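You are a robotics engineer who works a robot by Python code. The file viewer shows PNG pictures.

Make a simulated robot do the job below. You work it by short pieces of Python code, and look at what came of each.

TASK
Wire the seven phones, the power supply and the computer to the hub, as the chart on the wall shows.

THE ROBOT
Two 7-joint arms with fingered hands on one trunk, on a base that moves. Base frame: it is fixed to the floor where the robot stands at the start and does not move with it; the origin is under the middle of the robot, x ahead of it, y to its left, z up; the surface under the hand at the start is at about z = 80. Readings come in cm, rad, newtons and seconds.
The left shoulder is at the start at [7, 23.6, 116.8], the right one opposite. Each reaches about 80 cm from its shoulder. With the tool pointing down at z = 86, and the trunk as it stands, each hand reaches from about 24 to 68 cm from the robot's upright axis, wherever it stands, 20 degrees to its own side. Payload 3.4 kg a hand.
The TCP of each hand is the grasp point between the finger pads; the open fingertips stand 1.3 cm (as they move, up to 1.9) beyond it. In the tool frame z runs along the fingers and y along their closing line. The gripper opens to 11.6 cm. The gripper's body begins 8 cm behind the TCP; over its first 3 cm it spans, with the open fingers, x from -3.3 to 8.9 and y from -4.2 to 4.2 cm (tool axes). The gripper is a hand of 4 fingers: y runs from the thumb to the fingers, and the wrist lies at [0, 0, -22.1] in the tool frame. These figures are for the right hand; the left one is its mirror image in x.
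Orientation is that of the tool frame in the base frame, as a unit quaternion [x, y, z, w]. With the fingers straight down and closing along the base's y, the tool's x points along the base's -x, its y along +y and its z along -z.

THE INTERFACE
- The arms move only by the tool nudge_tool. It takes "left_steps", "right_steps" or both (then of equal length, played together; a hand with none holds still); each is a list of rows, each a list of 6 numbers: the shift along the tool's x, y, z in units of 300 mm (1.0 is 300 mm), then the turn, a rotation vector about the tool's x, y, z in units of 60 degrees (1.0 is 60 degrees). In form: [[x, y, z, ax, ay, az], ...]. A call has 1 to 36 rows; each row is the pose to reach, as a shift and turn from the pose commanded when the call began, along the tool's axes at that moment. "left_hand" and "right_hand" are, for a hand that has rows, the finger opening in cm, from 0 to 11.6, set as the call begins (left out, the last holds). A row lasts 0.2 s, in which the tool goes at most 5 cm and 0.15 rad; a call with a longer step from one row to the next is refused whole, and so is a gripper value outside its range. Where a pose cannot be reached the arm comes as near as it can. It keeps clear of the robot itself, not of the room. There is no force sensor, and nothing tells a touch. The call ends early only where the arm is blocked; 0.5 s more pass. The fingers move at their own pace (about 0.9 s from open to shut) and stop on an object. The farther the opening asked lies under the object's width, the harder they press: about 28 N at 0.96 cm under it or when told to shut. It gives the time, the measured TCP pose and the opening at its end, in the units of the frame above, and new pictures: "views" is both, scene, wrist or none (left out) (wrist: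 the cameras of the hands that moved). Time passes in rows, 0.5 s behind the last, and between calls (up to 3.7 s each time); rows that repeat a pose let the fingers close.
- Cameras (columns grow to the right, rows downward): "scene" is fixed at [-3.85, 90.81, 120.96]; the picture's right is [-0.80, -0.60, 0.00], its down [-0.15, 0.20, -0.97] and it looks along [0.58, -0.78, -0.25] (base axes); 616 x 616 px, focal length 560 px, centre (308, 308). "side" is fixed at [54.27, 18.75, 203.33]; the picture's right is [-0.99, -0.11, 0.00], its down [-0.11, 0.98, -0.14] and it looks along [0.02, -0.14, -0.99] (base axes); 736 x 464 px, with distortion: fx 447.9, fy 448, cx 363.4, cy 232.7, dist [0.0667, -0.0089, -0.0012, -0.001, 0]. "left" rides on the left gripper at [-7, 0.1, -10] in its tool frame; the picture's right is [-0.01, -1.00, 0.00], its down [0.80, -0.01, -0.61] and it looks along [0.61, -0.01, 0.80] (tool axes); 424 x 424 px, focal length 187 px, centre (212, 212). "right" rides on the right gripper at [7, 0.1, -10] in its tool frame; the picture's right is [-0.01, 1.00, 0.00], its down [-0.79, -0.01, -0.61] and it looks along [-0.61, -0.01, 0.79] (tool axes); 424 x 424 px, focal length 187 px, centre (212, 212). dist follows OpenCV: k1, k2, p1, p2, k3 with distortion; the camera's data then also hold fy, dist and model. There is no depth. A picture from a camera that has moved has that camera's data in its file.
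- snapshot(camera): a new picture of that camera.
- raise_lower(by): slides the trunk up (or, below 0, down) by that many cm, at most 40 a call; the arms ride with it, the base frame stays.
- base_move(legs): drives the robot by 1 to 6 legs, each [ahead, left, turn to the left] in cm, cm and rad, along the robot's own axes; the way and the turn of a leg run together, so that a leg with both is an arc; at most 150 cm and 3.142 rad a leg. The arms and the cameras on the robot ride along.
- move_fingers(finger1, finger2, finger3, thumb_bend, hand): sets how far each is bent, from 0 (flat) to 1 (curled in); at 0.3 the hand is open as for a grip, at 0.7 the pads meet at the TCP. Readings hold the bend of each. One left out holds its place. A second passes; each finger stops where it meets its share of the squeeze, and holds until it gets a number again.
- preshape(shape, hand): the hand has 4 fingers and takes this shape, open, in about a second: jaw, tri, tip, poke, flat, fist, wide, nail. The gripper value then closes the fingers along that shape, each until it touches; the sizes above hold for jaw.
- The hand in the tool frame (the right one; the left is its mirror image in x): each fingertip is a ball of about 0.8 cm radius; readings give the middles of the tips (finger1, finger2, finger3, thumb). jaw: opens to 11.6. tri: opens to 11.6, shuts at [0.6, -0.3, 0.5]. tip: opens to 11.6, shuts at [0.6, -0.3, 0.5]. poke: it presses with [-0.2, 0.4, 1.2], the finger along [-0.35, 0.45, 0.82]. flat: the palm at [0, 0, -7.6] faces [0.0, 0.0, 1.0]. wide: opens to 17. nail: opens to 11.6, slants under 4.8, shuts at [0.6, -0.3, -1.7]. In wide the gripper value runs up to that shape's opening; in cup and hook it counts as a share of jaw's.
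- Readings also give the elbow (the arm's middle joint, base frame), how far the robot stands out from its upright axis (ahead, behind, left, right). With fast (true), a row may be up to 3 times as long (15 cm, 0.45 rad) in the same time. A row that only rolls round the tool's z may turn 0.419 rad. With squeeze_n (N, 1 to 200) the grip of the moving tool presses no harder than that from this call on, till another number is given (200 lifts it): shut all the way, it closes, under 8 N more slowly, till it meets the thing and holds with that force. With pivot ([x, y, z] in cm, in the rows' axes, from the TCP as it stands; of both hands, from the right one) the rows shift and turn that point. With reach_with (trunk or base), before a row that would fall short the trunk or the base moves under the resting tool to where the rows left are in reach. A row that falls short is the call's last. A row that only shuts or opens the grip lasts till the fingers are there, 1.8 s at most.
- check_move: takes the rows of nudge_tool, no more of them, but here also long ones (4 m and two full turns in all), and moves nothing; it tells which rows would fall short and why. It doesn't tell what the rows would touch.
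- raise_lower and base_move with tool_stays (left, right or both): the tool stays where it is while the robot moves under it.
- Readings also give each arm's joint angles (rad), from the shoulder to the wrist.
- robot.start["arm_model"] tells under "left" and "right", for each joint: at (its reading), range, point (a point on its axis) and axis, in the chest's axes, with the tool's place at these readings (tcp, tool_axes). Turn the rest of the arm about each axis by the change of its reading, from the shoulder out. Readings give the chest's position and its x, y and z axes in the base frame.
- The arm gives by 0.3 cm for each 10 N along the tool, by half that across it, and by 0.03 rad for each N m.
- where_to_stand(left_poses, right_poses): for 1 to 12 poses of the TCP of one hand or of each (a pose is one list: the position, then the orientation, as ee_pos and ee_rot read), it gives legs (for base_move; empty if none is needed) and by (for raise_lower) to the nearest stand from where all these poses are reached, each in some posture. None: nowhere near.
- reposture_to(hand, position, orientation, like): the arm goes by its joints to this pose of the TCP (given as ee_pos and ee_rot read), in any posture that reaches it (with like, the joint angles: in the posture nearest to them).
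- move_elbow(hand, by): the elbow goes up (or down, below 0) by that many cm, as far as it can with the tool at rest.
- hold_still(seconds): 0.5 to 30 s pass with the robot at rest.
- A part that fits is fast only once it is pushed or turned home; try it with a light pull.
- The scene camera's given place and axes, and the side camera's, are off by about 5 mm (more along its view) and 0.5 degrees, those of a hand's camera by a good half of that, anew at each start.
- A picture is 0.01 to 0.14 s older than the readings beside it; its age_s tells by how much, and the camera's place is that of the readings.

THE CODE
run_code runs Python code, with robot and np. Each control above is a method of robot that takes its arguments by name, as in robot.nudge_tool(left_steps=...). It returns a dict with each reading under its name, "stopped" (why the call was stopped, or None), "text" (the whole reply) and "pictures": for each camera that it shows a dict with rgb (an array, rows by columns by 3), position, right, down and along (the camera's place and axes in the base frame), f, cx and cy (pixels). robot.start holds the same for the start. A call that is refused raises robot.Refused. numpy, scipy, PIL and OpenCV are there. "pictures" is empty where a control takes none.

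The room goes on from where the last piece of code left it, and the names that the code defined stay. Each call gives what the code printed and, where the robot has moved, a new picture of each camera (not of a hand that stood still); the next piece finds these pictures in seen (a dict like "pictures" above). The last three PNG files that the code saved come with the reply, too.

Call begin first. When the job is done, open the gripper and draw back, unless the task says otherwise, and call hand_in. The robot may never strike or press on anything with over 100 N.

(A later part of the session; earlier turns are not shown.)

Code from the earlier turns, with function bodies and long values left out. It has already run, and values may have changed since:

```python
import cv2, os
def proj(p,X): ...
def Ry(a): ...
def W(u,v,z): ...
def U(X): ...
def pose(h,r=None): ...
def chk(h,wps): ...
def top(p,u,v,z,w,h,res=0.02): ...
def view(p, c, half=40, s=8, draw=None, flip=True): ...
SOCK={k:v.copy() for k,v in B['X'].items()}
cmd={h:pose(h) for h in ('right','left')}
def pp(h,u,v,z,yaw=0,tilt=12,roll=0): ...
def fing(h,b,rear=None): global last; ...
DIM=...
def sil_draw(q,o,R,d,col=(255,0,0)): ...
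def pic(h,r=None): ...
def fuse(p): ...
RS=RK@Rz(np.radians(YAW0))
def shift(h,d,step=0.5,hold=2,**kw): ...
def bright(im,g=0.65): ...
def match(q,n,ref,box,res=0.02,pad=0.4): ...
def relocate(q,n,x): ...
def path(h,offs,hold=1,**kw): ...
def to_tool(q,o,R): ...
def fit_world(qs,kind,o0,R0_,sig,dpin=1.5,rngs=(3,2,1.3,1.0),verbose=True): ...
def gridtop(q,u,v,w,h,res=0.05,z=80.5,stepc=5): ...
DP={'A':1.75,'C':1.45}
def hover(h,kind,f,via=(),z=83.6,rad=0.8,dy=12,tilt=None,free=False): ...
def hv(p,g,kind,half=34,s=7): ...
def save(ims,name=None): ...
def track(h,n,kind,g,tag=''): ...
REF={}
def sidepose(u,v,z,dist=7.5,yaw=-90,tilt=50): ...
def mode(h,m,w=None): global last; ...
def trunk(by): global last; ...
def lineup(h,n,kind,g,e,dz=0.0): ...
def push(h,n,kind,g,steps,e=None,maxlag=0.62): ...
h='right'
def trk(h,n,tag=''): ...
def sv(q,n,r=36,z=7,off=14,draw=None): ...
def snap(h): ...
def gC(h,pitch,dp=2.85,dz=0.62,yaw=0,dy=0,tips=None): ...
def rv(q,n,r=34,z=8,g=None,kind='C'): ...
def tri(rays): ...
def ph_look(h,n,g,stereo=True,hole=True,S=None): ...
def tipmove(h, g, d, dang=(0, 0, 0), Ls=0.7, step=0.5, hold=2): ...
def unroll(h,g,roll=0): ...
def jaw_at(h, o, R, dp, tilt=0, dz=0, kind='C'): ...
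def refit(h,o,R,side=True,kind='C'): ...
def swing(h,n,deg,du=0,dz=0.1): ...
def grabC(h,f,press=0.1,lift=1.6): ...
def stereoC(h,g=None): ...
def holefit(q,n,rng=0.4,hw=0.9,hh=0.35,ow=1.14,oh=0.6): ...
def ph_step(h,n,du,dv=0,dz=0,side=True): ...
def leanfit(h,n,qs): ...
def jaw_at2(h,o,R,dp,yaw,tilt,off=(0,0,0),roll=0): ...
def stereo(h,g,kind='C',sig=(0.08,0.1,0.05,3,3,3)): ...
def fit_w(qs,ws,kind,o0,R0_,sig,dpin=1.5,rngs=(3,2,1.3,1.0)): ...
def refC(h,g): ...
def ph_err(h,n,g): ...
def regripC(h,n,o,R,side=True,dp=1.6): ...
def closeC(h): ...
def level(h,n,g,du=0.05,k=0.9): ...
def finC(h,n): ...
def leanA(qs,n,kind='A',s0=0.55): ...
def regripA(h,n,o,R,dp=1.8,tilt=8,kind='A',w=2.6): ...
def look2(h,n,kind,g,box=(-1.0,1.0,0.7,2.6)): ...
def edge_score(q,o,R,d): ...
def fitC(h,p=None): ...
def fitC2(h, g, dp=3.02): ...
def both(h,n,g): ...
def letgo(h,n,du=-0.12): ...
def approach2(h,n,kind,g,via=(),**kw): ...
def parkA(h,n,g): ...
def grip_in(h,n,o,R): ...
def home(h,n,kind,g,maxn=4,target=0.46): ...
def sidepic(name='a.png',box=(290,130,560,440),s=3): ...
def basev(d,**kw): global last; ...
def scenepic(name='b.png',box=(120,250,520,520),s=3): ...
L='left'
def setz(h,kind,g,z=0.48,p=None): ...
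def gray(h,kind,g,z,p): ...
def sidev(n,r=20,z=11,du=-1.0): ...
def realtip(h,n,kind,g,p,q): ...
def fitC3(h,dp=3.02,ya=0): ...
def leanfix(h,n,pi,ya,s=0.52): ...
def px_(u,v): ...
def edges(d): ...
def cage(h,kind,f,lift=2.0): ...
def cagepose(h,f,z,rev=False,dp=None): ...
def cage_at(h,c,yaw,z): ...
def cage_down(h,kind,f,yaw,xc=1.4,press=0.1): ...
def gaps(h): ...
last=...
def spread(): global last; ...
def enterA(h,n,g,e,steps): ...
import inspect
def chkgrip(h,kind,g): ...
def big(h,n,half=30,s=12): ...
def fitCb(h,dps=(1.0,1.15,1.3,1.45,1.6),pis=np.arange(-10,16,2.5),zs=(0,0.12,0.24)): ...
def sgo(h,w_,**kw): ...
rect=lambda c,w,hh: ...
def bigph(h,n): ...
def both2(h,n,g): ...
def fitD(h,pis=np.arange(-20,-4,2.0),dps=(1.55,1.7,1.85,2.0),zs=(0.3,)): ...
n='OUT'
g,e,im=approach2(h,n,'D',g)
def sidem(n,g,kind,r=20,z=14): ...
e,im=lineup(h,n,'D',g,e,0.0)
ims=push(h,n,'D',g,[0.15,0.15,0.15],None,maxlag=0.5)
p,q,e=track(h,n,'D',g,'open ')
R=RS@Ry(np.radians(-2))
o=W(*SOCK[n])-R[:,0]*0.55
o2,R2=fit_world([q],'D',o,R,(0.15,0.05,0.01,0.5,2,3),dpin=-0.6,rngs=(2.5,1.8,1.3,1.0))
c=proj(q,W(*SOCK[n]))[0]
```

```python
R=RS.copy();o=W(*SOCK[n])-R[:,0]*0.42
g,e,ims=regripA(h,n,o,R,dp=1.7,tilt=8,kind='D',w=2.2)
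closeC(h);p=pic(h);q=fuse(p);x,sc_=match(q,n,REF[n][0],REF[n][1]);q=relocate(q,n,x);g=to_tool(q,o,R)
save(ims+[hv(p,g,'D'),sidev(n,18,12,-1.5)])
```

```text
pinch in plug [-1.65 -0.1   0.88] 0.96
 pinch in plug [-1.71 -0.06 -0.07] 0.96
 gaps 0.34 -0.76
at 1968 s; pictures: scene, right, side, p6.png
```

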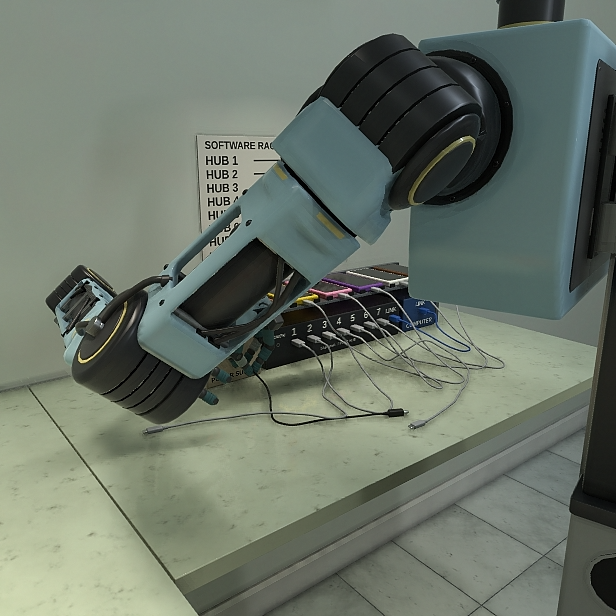

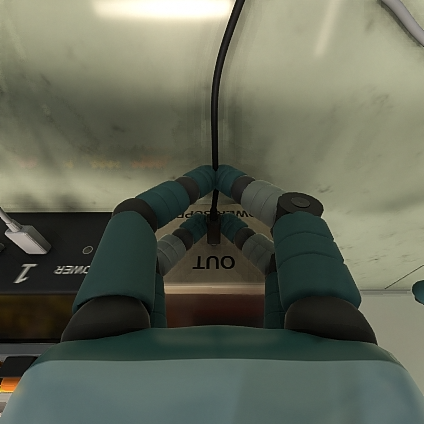

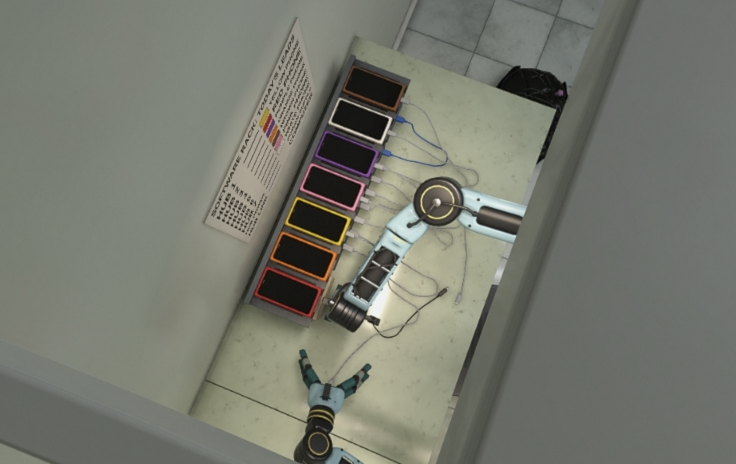

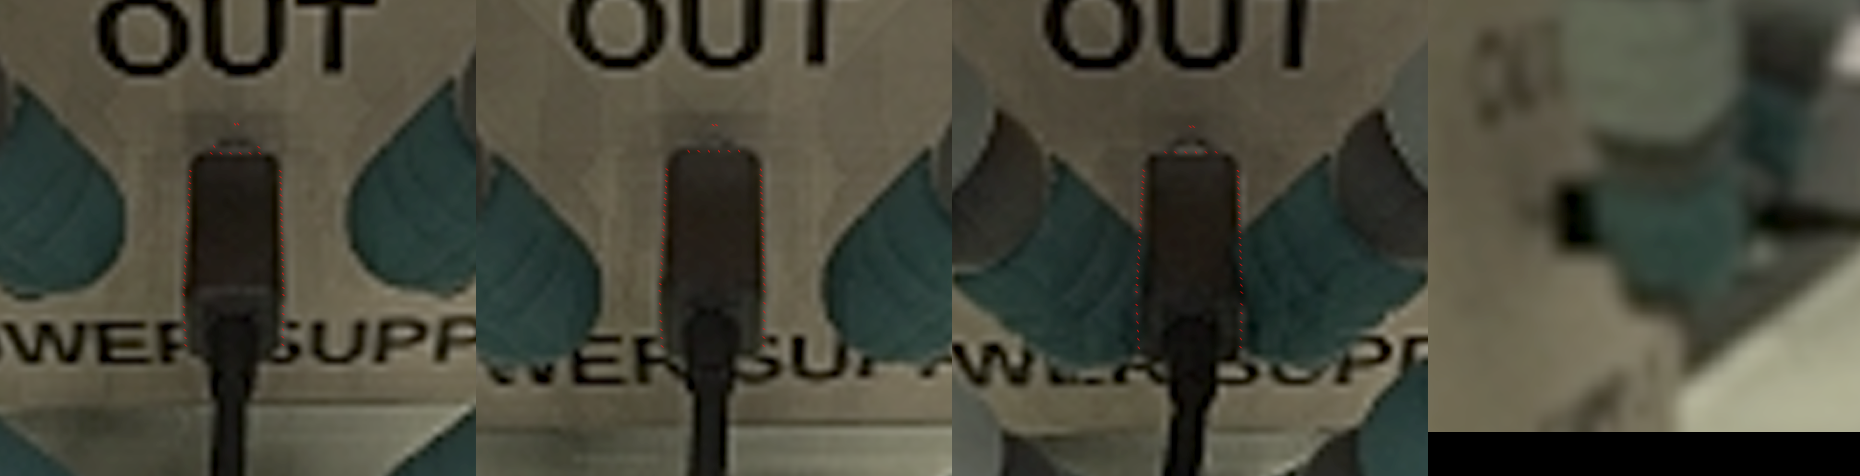

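```python
p,q,e=track(h,n,'D',g,'start')
ims=push(h,n,'D',g,[0.2,0.2,0.15,0.15],None,maxlag=0.55);print(gaps(h));save(ims+[sidev(n,15,12,-1.0)])
```

```text
start tip seen [0.51 0.   0.  ] cmd [0.4  0.12 0.06] lag [-0.11  0.12  0.06] m 0.93
push tip seen [0.54 0.01 0.02] cmd [0.6  0.12 0.06] lag [0.06 0.11 0.04] m 0.94
push tip seen [0.61 0.01 0.02] cmd [0.8  0.12 0.06] lag [0.19 0.12 0.04] m 0.93
push tip seen [0.69 0.01 0.07] cmd [0.95 0.12 0.06] lag [ 0.26  0.11 -0.01] m 0.93
push tip seen [0.84 0.01 0.07] cmd [1.1  0.12 0.06] lag [ 0.26  0.11 -0.  ] m 0.92
(np.float64(0.34), np.float64(-0.76))
at 1971 s; pictures: scene, right, side, p0.png
```

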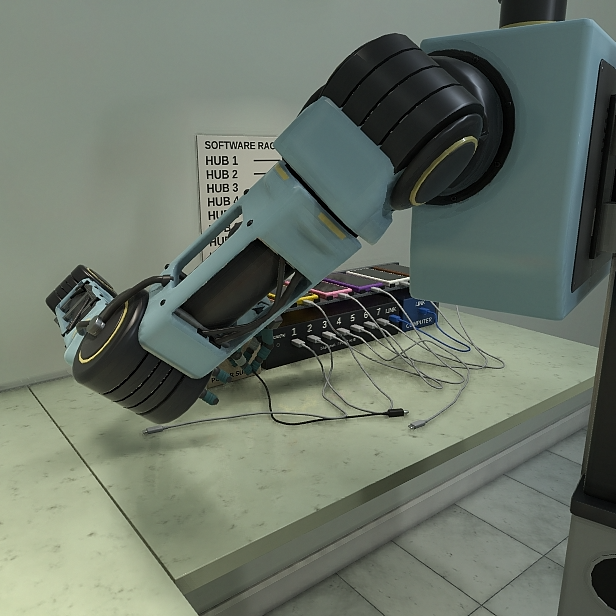

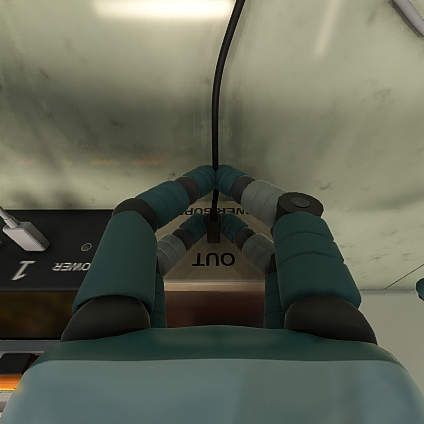

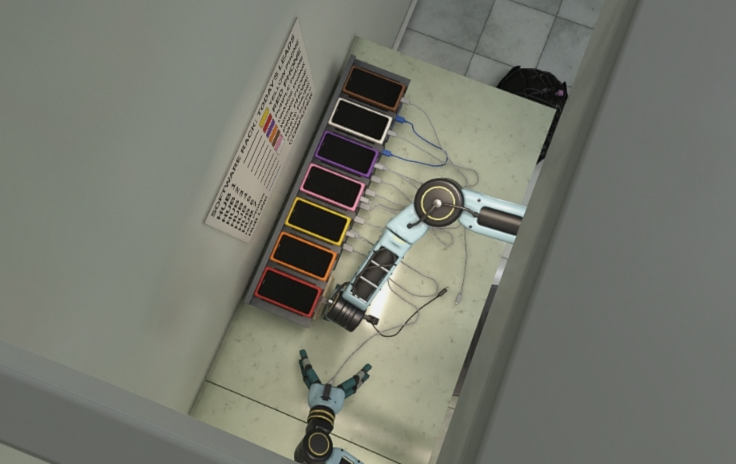

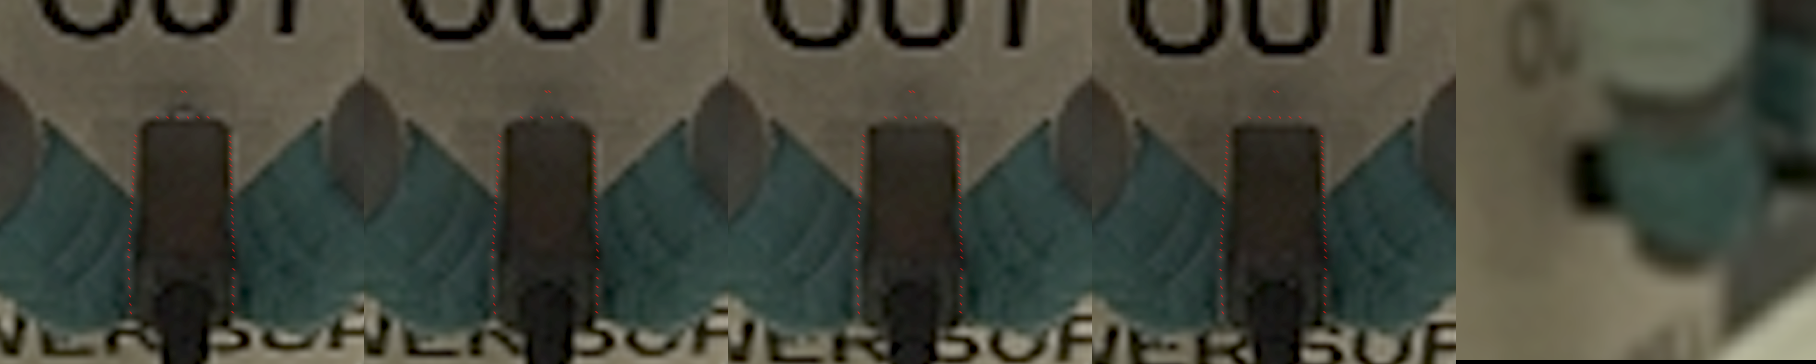

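```python
ims=push(h,n,'D',g,[0.15,0.15,0.15,0.12],None,maxlag=0.46);print(gaps(h));save(ims+[sidev(n,15,12,-1.0)])
```

```text
push tip seen [0.95 0.03 0.02] cmd [1.25 0.12 0.06] lag [0.3  0.09 0.04] m 0.91
push tip seen [ 1.08  0.01 -0.05] cmd [1.4  0.12 0.06] lag [0.32 0.11 0.11] m 0.91
push tip seen [ 1.13  0.01 -0.05] cmd [1.55 0.12 0.06] lag [0.43 0.11 0.12] m 0.9
push tip seen [ 1.5   0.01 -0.28] cmd [1.67 0.12 0.06] lag [0.17 0.11 0.34] m 0.82
(np.float64(0.36), np.float64(-0.76))
at 1973 s; pictures: scene, right, side, p1.png
```

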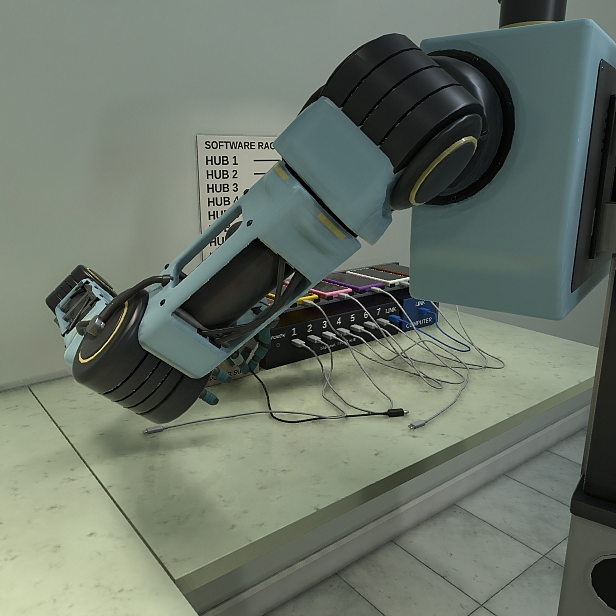

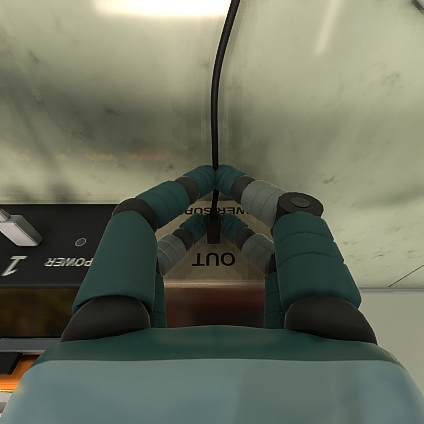

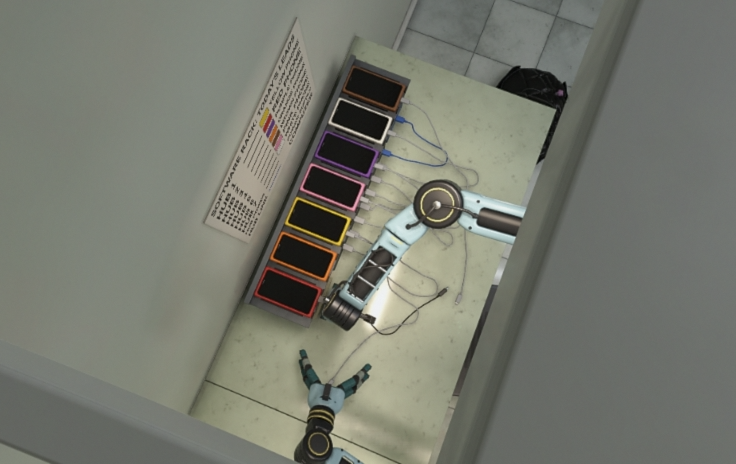

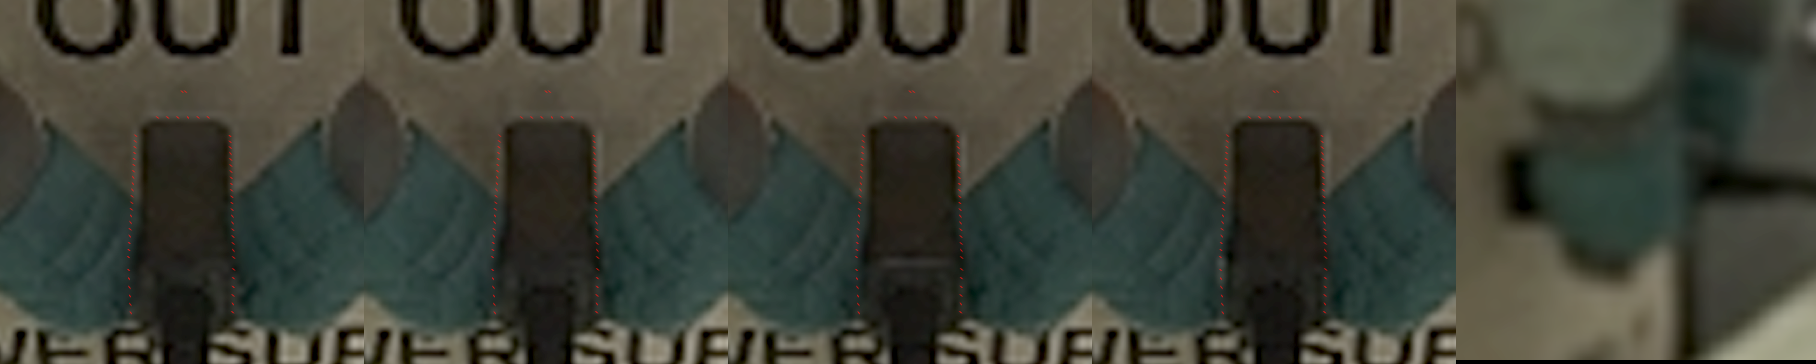

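```python
q=fuse(pic(h));lag=(RS.T@(cmd[h][0]-q['tcp'][0]));print('lag',lag.round(2))
shift(h,[-lag[0],0,0],step=0.25,hold=1)
shift(h,[0,0,0],w=2.4,hold=6)
path(h,[(-0.1,0,0.8),(-0.3,0,1.7),(-0.6,0,2.8)])
q=fuse(pic(h));q2=fuse(snap(L));S=W(*SOCK[n])
save([bright(view(q,proj(q,S-RS[:,0]*0.5)[0],30,10),.55),bright(view(q2,proj(q2,S-RS[:,0]*0.5)[0],22,16),.6)])
```

```text
lag [0.   0.03 0.12]
at 1977 s; pictures: scene, right, side, p2.png
```

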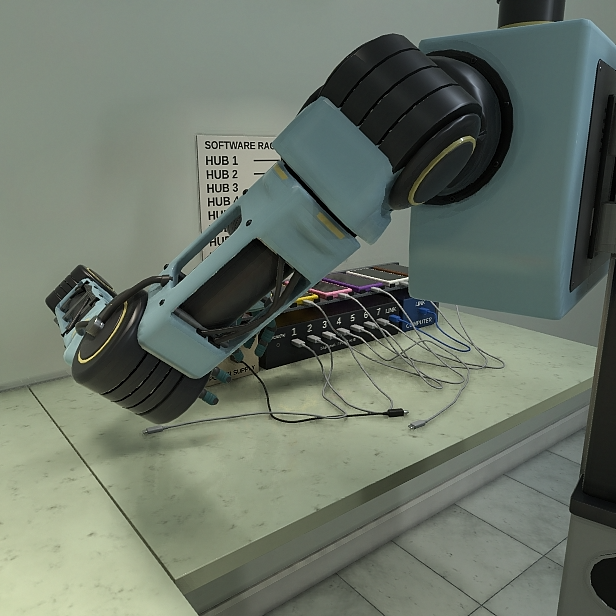

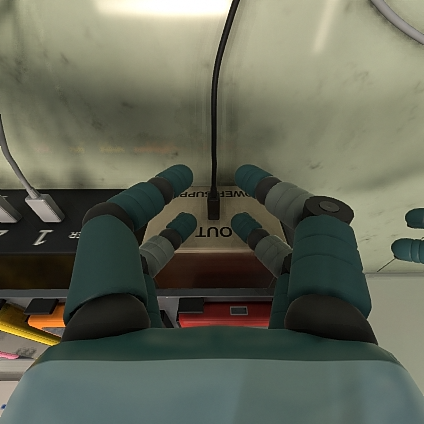

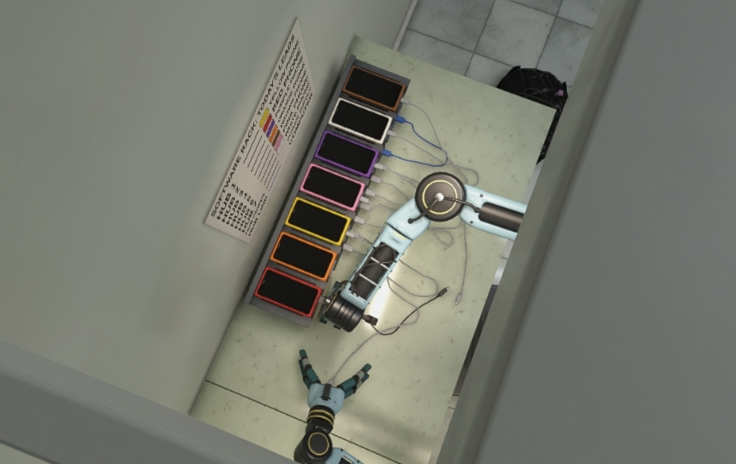

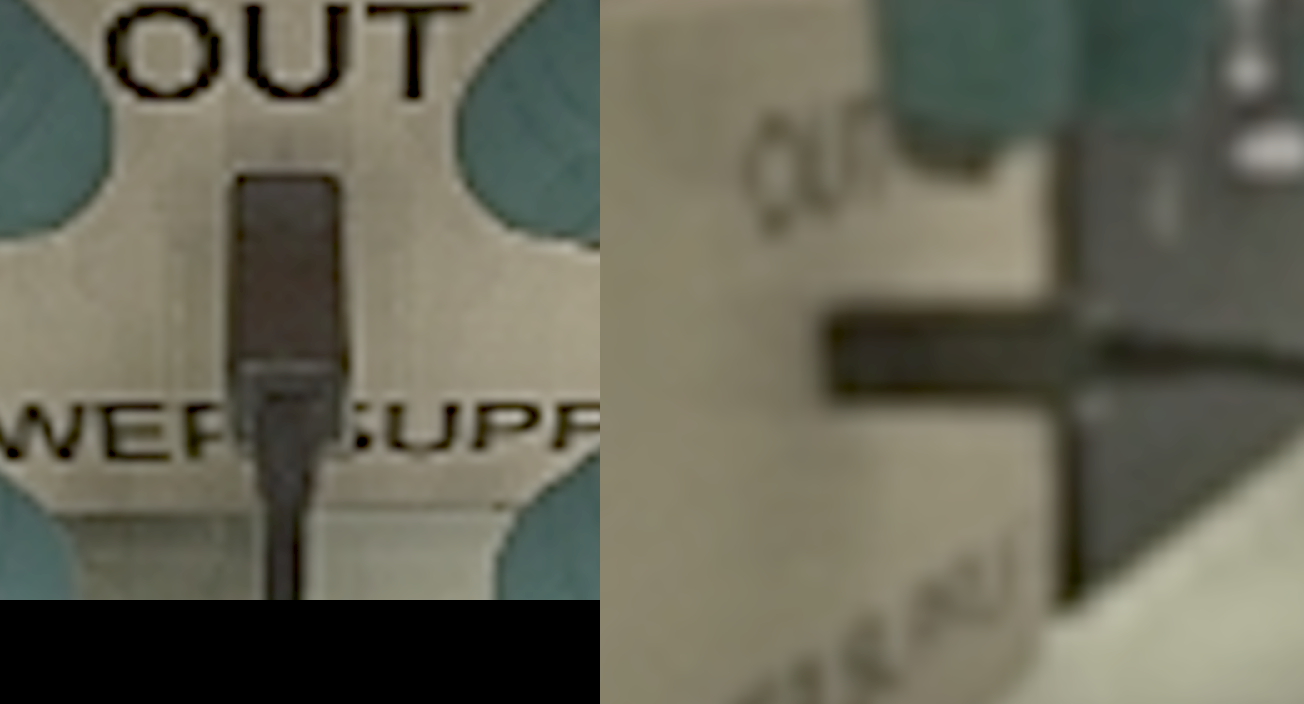

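```python
cmd[L]=pose(L)
shift(h,[-2,0,4],step=1.5,w=9)
sgo(h,[pp(h,53,36.7,97,0,3),pp(h,63.5,36.7,96.5,0,0)],step=2.0)
q=fuse(pic(h));print(U(q['position']).round(1))
im=top(q,55.8,36.7,85.3,14,8,0.012).copy();ny,nx=im.shape[:2]
for uu in (55,56,57,58):
    y=int(round((ny-1)/2-(uu-55.8)/0.012));cv2.line(im,(0,y),(25,y),(255,0,0),1);cv2.putText(im,str(uu),(28,y+4),0,0.5,(255,0,0),1)
save([bright(im,.6)])
```

```text
right pinch [63.628 36.649 96.45 ] err [ 0.128 -0.05  -0.05 ] deg [ 0.    0.   -0.03]
[ 54.6  36.6 106.7]
at 1980 s; pictures: scene, right, side, p3.png
```

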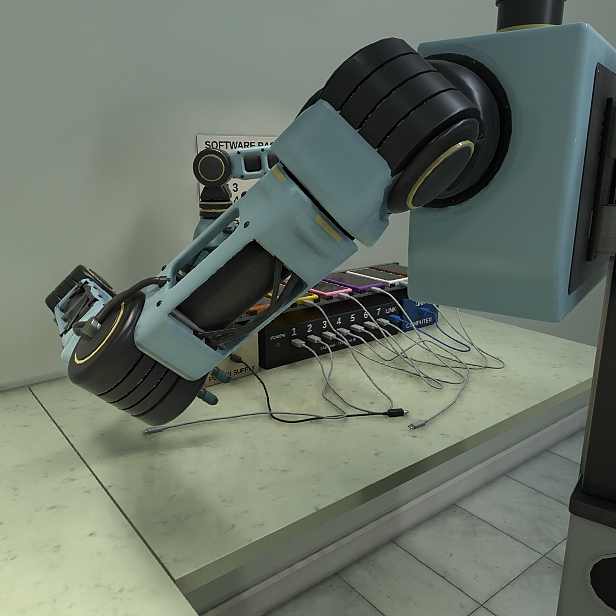

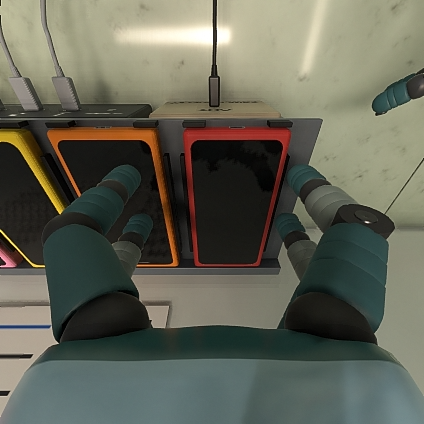

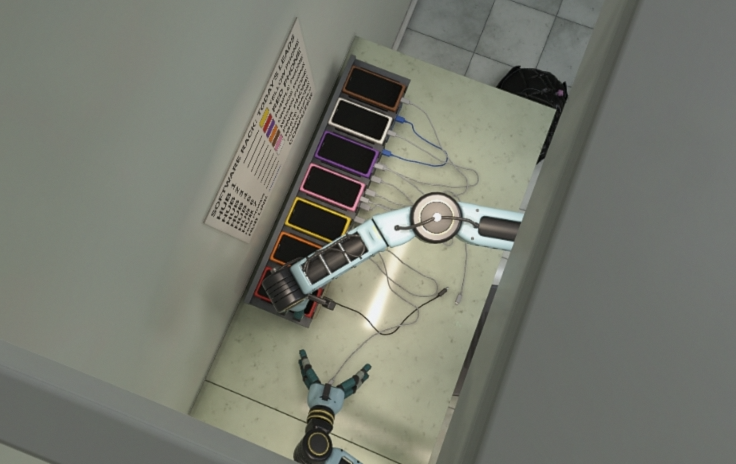

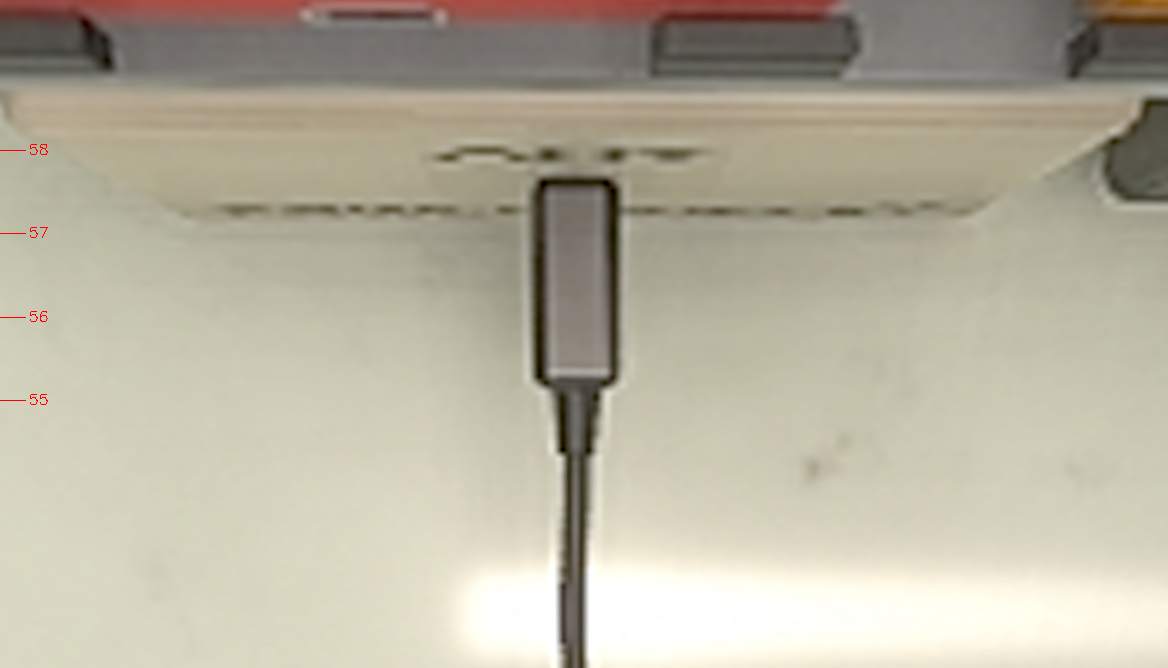

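```python
P_,box=REF['OUT'];print(P_.shape,box)
Pg=P_.astype(float) if P_.ndim==2 else P_.astype(float).mean(2)
prof=np.clip(np.median(Pg)+ (Pg.max()-np.median(Pg))*0.3-Pg,0,None).mean(1);zz=np.linspace(box[3],box[2],len(prof));print(np.c_[zz,prof][::4].round(2).T)
# profiles in the top view
im=top(q,57.0,36.7,85.35,4,3,0.02).astype(float).mean(2);ny,nx=im.shape;uu=57.0-(np.arange(ny)-(ny-1)/2)*0.02;vv=36.7-(np.arange(nx)-(nx-1)/2)*0.02
print('text',np.c_[uu,im[:,(np.abs(vv-36.8)>0.7)&(np.abs(vv-36.8)<1.5)].mean(1)][10:70:2].round(2).T)
print('plug',np.c_[uu,im[:,(np.abs(vv-36.8)<0.25)].mean(1)][10:70:2].round(2).T)
```

```text
(96, 101, 3) (-1.0, 1.0, 0.7, 2.6)
[[ 2.6   2.52  2.44  2.36  2.28  2.2   2.12  2.04  1.96  1.88  1.8   1.72  1.64  1.56  1.48  1.4   1.32  1.24  1.16  1.08  1.    0.92  0.84  0.76]
 [ 9.76 10.48  6.53  7.89 39.95 55.14 39.15 33.25 34.68 34.02 34.05 34.22 35.02 34.14 35.67 46.98 43.23 14.84  9.88 13.27 14.49 14.37 14.84 14.76]]
text [[ 58.3   58.26  58.22  58.18  58.14  58.1   58.06  58.02  57.98  57.94  57.9   57.86  57.82  57.78  57.74  57.7   57.66  57.62  57.58  57.54  57.5   57.46
   57.42  57.38  57.34  57.3   57.26  57.22  57.18  57.14]
 [107.68 111.31 113.43 115.87 123.95 131.22 114.44  78.7   57.46  69.03  92.41 105.99 112.21 113.96 108.5  104.84 105.44 105.85 104.5  103.05 102.91 103.68
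  106.82 108.24  94.77  73.76  67.42  80.76  95.74 101.84]]
plug [[ 58.3   58.26  58.22  58.18  58.14  58.1   58.06  58.02  57.98  57.94  57.9   57.86  57.82  57.78  57.74  57.7   57.66  57.62  57.58  57.54  57.5   57.46
   57.42  57.38  57.34  57.3   57.26  57.22  57.18  57.14]
 [105.79 107.45 108.75 109.41 108.85 107.24 100.41  91.77  83.32  78.53  78.99  85.93  94.41  95.37  90.01  63.68  27.25   5.95  14.99  36.91  52.51  63.09
   67.05  63.48  62.92  63.44  64.11  64.32  64.85  65.47]]
at 1980 s; pictures: none, as the robot has not moved
```

```python
SOCK['OUT']=np.array([57.75,36.78,84.86])
sgo(h,[pp(h,52,36.7,99,0,0)],step=2.5)
sgo(L,[sidepose(48,42,96,16,-80,45),pp(L,40,70,102,-70,30)],astep=0.14);sgo(L,[pp(L,28,74,106,0,20)],astep=0.14)
mode(h,'nail',1.6);DP['C']=2.85
print(chk(h,[pp(h,48,48,96,40,0),pp(h,47.4,55.1,87,80,0),pp(h,47.4,55.1,80.8,80,0)]))
sgo(h,[pp(h,48,48,96,40,0)],astep=0.14)
q=fuse(pic(h));save([bright(gridtop(q,44,48,32,22,0.03,z=80.4,stepc=2),.8)])
```

```text
right pinch [52.113 36.653 99.01 ] err [ 0.113 -0.047  0.01 ] deg [ 0.    0.   -0.03]
left pinch [ 39.982  70.    102.054] err [-0.019  0.     0.056] deg [0.03 0.11 0.02]
left pinch [ 28.119  73.766 106.108] err [ 0.118 -0.24   0.115] deg [-0.11  0.22  0.18]
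right hand would fall short: row 3 (row 3: the arm would meet the robot's body; short by 2.4 cm and 0.0 rad; the last pose is in reach with the trunk moved by -5.0 cm; with reach_with the robot looks for a place from which the rows are in reach)
right fingertips at the last pose, as now bent (base frame): [[57.2, 37.6, 81.0], [58.9, 41.0, 81.1], [61.8, 39.6, 81.1], [60.1, 36.2, 81.0]]
right pinch [48.036 47.949 96.055] err [ 0.038 -0.061  0.06 ] deg [-0.26 -0.01  0.09]
at 1994 s; pictures: scene, right, left, side, p4.png
```

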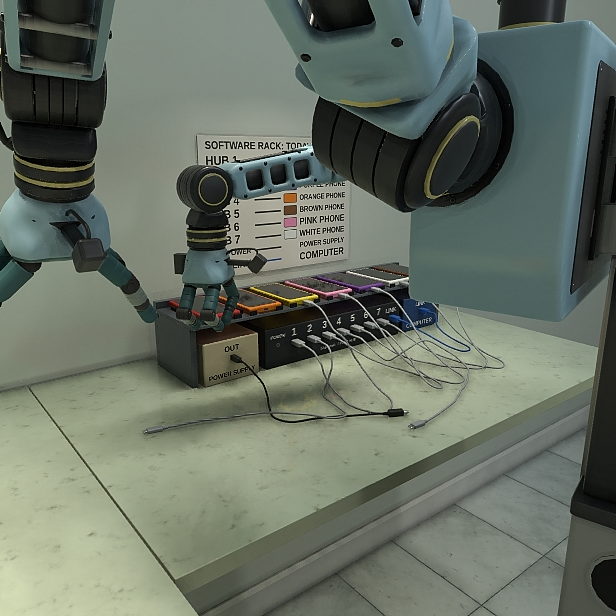

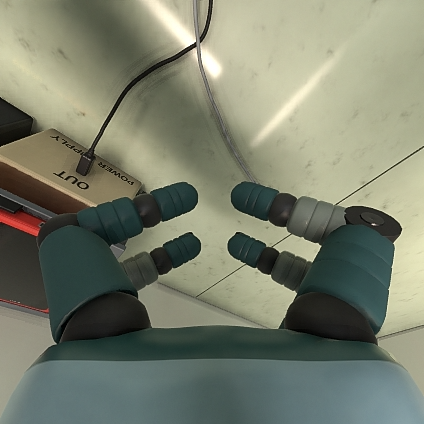

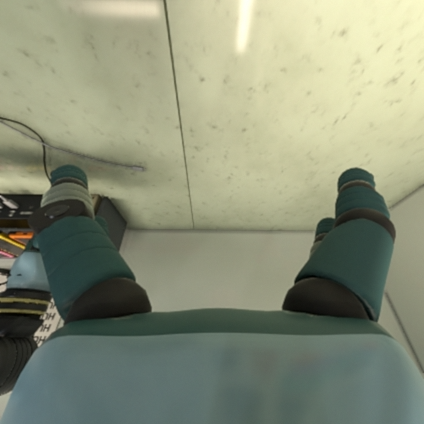

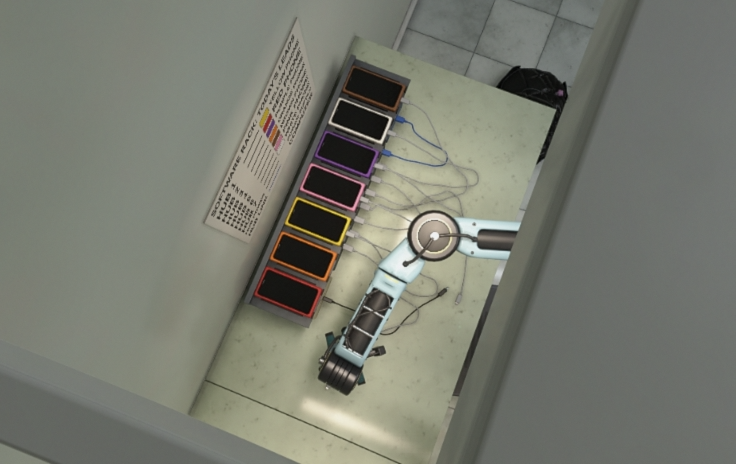

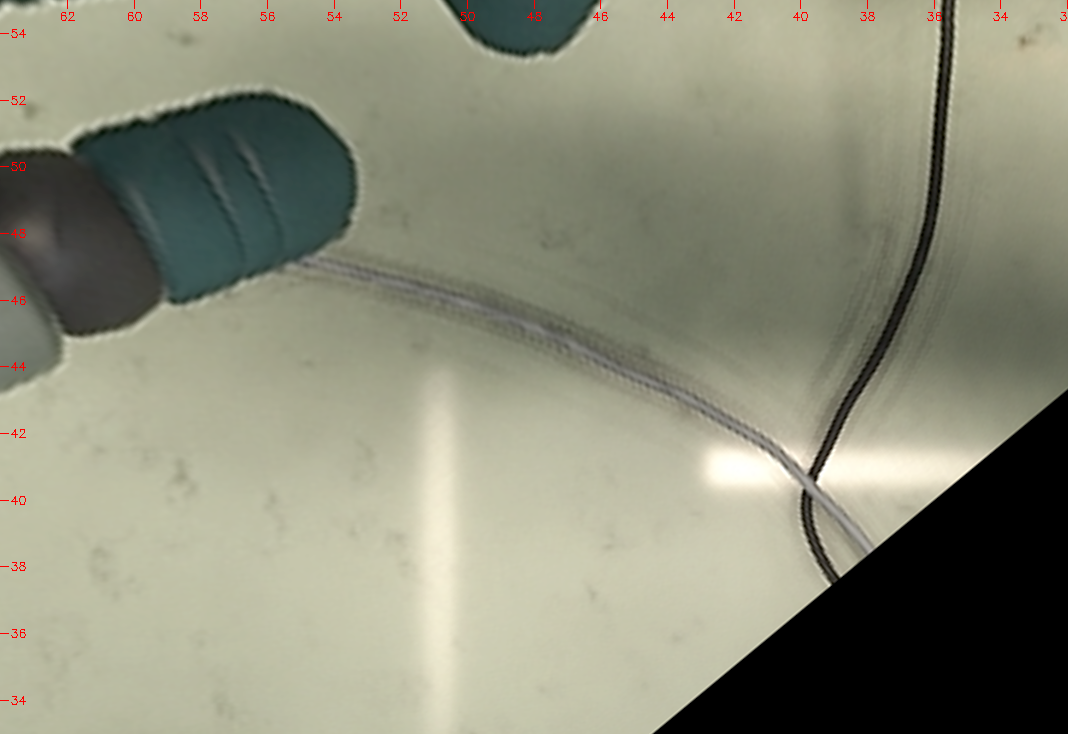

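```python
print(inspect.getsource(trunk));print(last['chest position'])
shift(h,[0,0,5],step=2)
trunk(-6)
print(chk(h,[pp(h,47.4,55.1,87,80,0),pp(h,47.4,55.1,80.7,80,0)]))
```

```text
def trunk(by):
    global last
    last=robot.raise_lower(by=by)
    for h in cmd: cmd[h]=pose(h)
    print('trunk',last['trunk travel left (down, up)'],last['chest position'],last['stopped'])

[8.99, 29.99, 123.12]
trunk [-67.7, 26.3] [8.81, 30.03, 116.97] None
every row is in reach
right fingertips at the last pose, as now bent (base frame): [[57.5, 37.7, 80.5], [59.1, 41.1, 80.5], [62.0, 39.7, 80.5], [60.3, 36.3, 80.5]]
at 1997 s; pictures: scene, right, left, side
```

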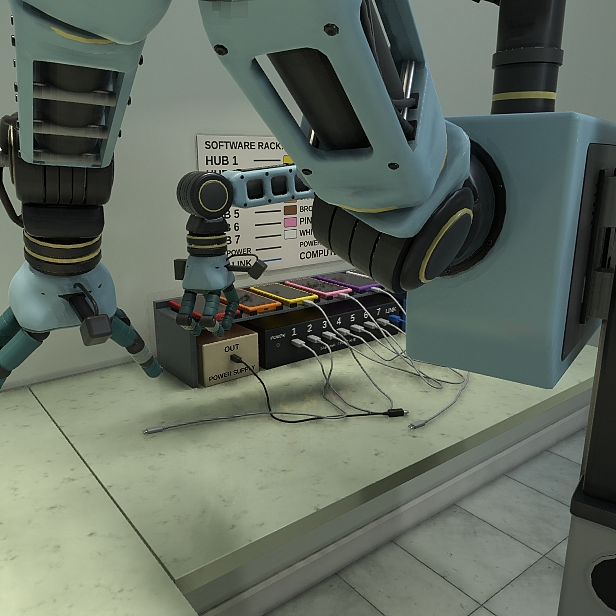

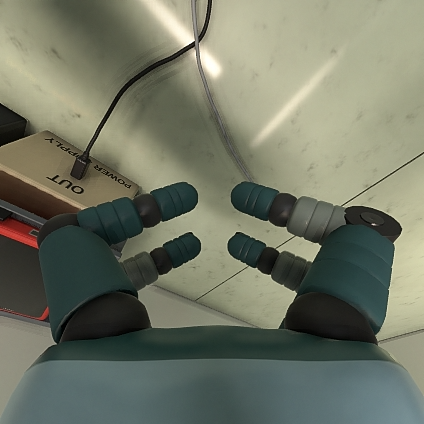

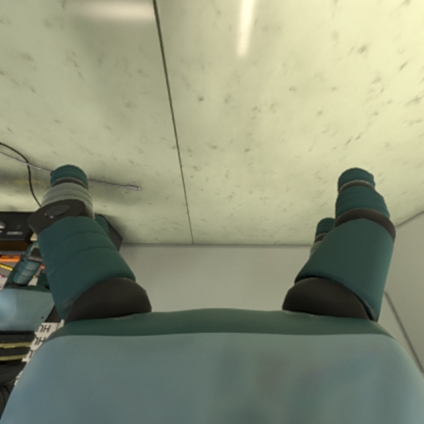

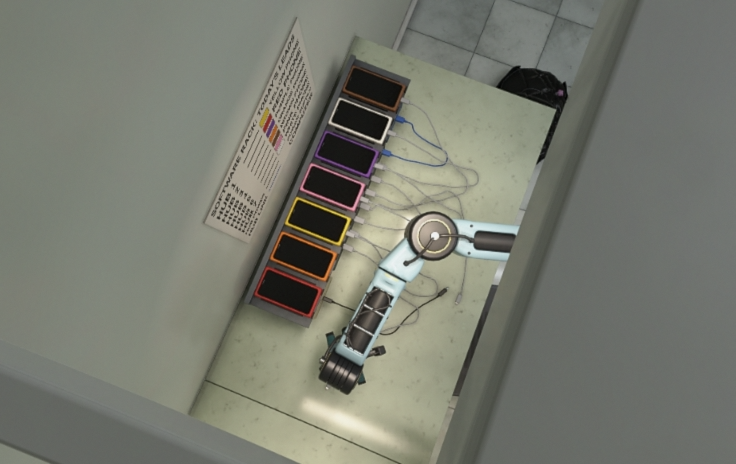

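```python
f=hover(h,'C',np.array([47.85,57.9,80.]),[],z=83,tilt=0,rad=0.7,dy=8)
```

```text
right pinch [47.399 55.199 82.882] err [ 0.037  0.108 -0.12 ] deg [ 0.08  0.08 -0.13]
plug [47.81 57.7  81.4 ] moved [-0.04 -0.2   1.4 ]
at 1999 s; pictures: scene, right, side, p5.png
```

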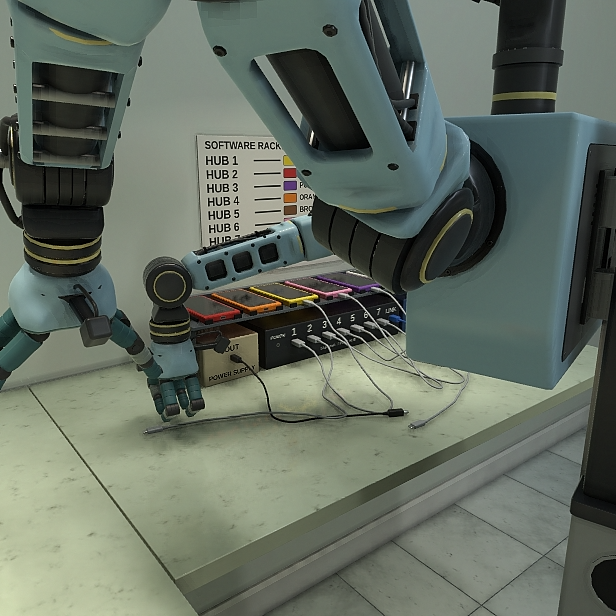

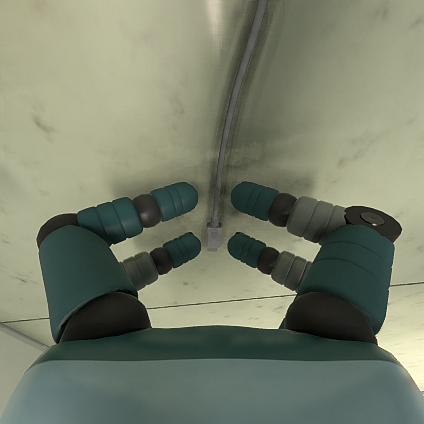

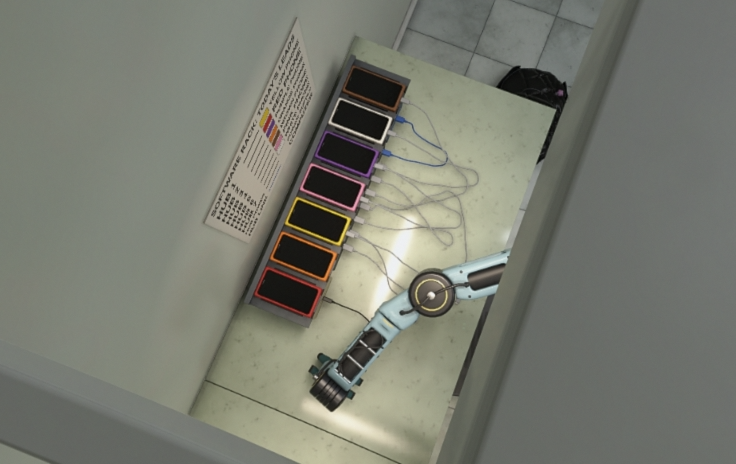

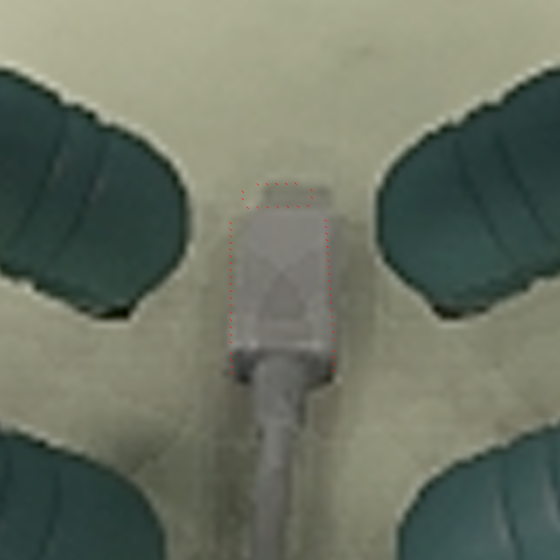

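```python
f=hover(h,'C',np.array([47.95,57.7,76.]),[],z=83,tilt=0,rad=0.25,dy=2)
g,ims=grabC(h,f);save(ims)
```

```text
right pinch [47.296 54.993 82.907] err [ 0.04   0.064 -0.1  ] deg [ 0.16 -0.16  0.01]
plug [47.96 57.73 76.7 ] moved [0.01 0.03 0.7 ]
pinch in plug frame [-2.47 -0.04  1.3 ] yaw 80.1
down [-3.04  0.01  0.42] read-cmd z 0.05
shut gaps -0.39 -0.2
in hand: shift [-0.011 -0.033  0.003] roll,pitch,yaw [ 0.  -0.8  0.5] n 38 med px 0.21
  start (6, 0, 0.05) pinch in plug [-2.91 -0.02  0.67] gaps -0.39 -0.2 pitch up 6.8
at 2005 s; pictures: scene, right, side, p6.png, p0.png
```

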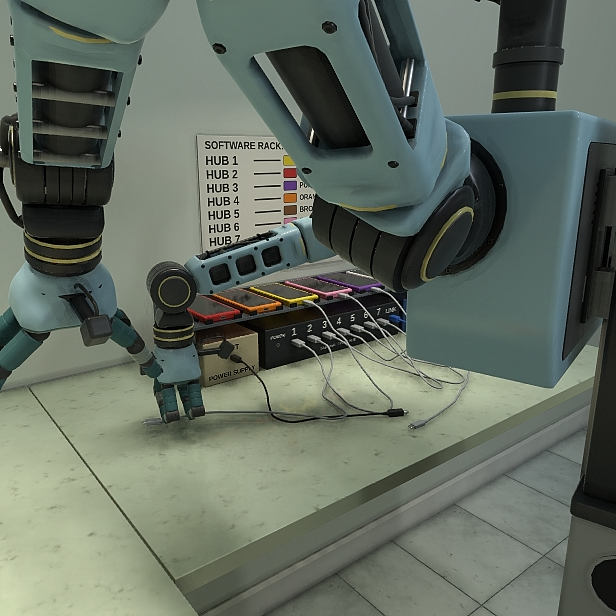

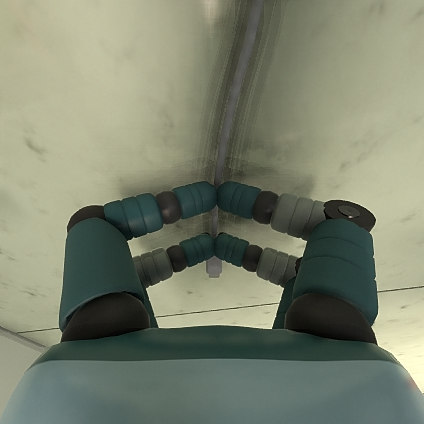

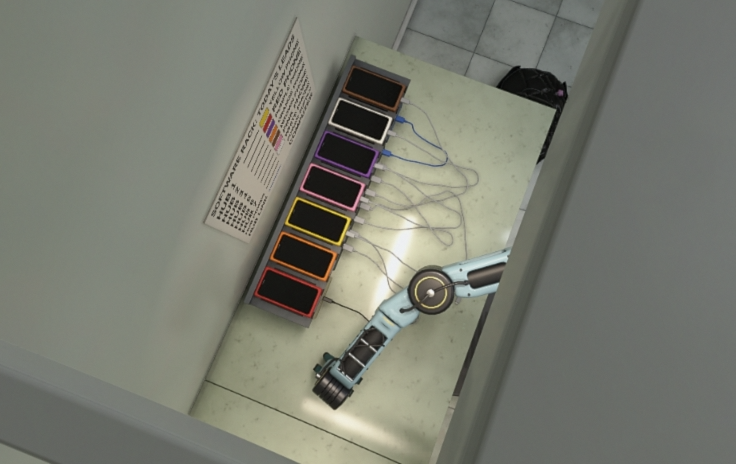

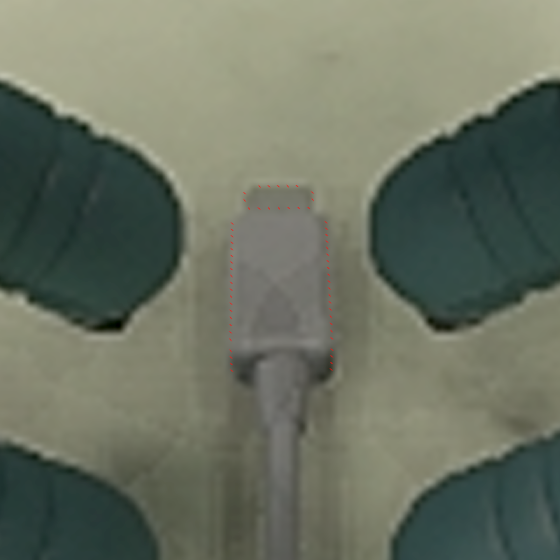

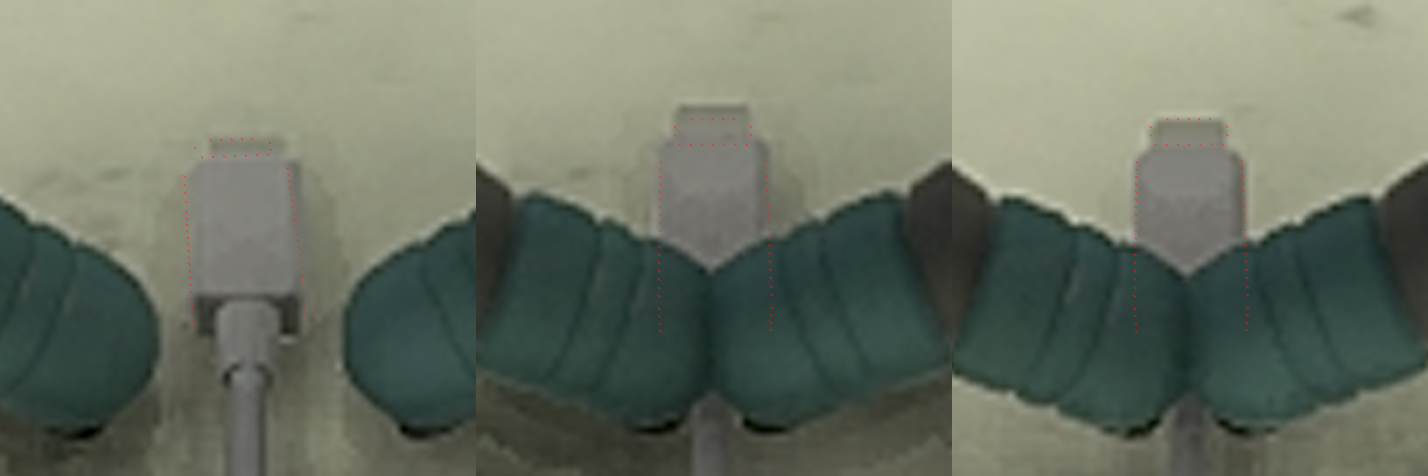

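```python
n='red';print(SOCK[n])
sgo(h,[pp(h,49,52,87,55,0),pp(h,51,46,92,32,0),pp(h,52,41,95.5,12,0),pp(h,55,38.3,95.8,0,0),pp(h,52,38.3,95,0,0)],step=1.0,astep=0.07);print(gaps(h))
g=fitC3(h);save([hv(pic(h),g,'C')]);scenepic('b.png',box=(150,260,430,460),s=4)
```

```text
[57.873 38.27  92.742]
right pinch [52.02  38.204 94.739] err [ 0.019 -0.084 -0.26 ] deg [ 0.23  0.03 -0.14]
(np.float64(-0.39), np.float64(-0.2))
in hand: shift [-0.  0. -0.] roll,pitch,yaw [-0.   0.1 -0.2] n 32 med px 0.2
  pitch up 6.2 (np.float64(6.25), 0.1)
at 2011 s; pictures: scene, right, side, p1.png, b.png
```

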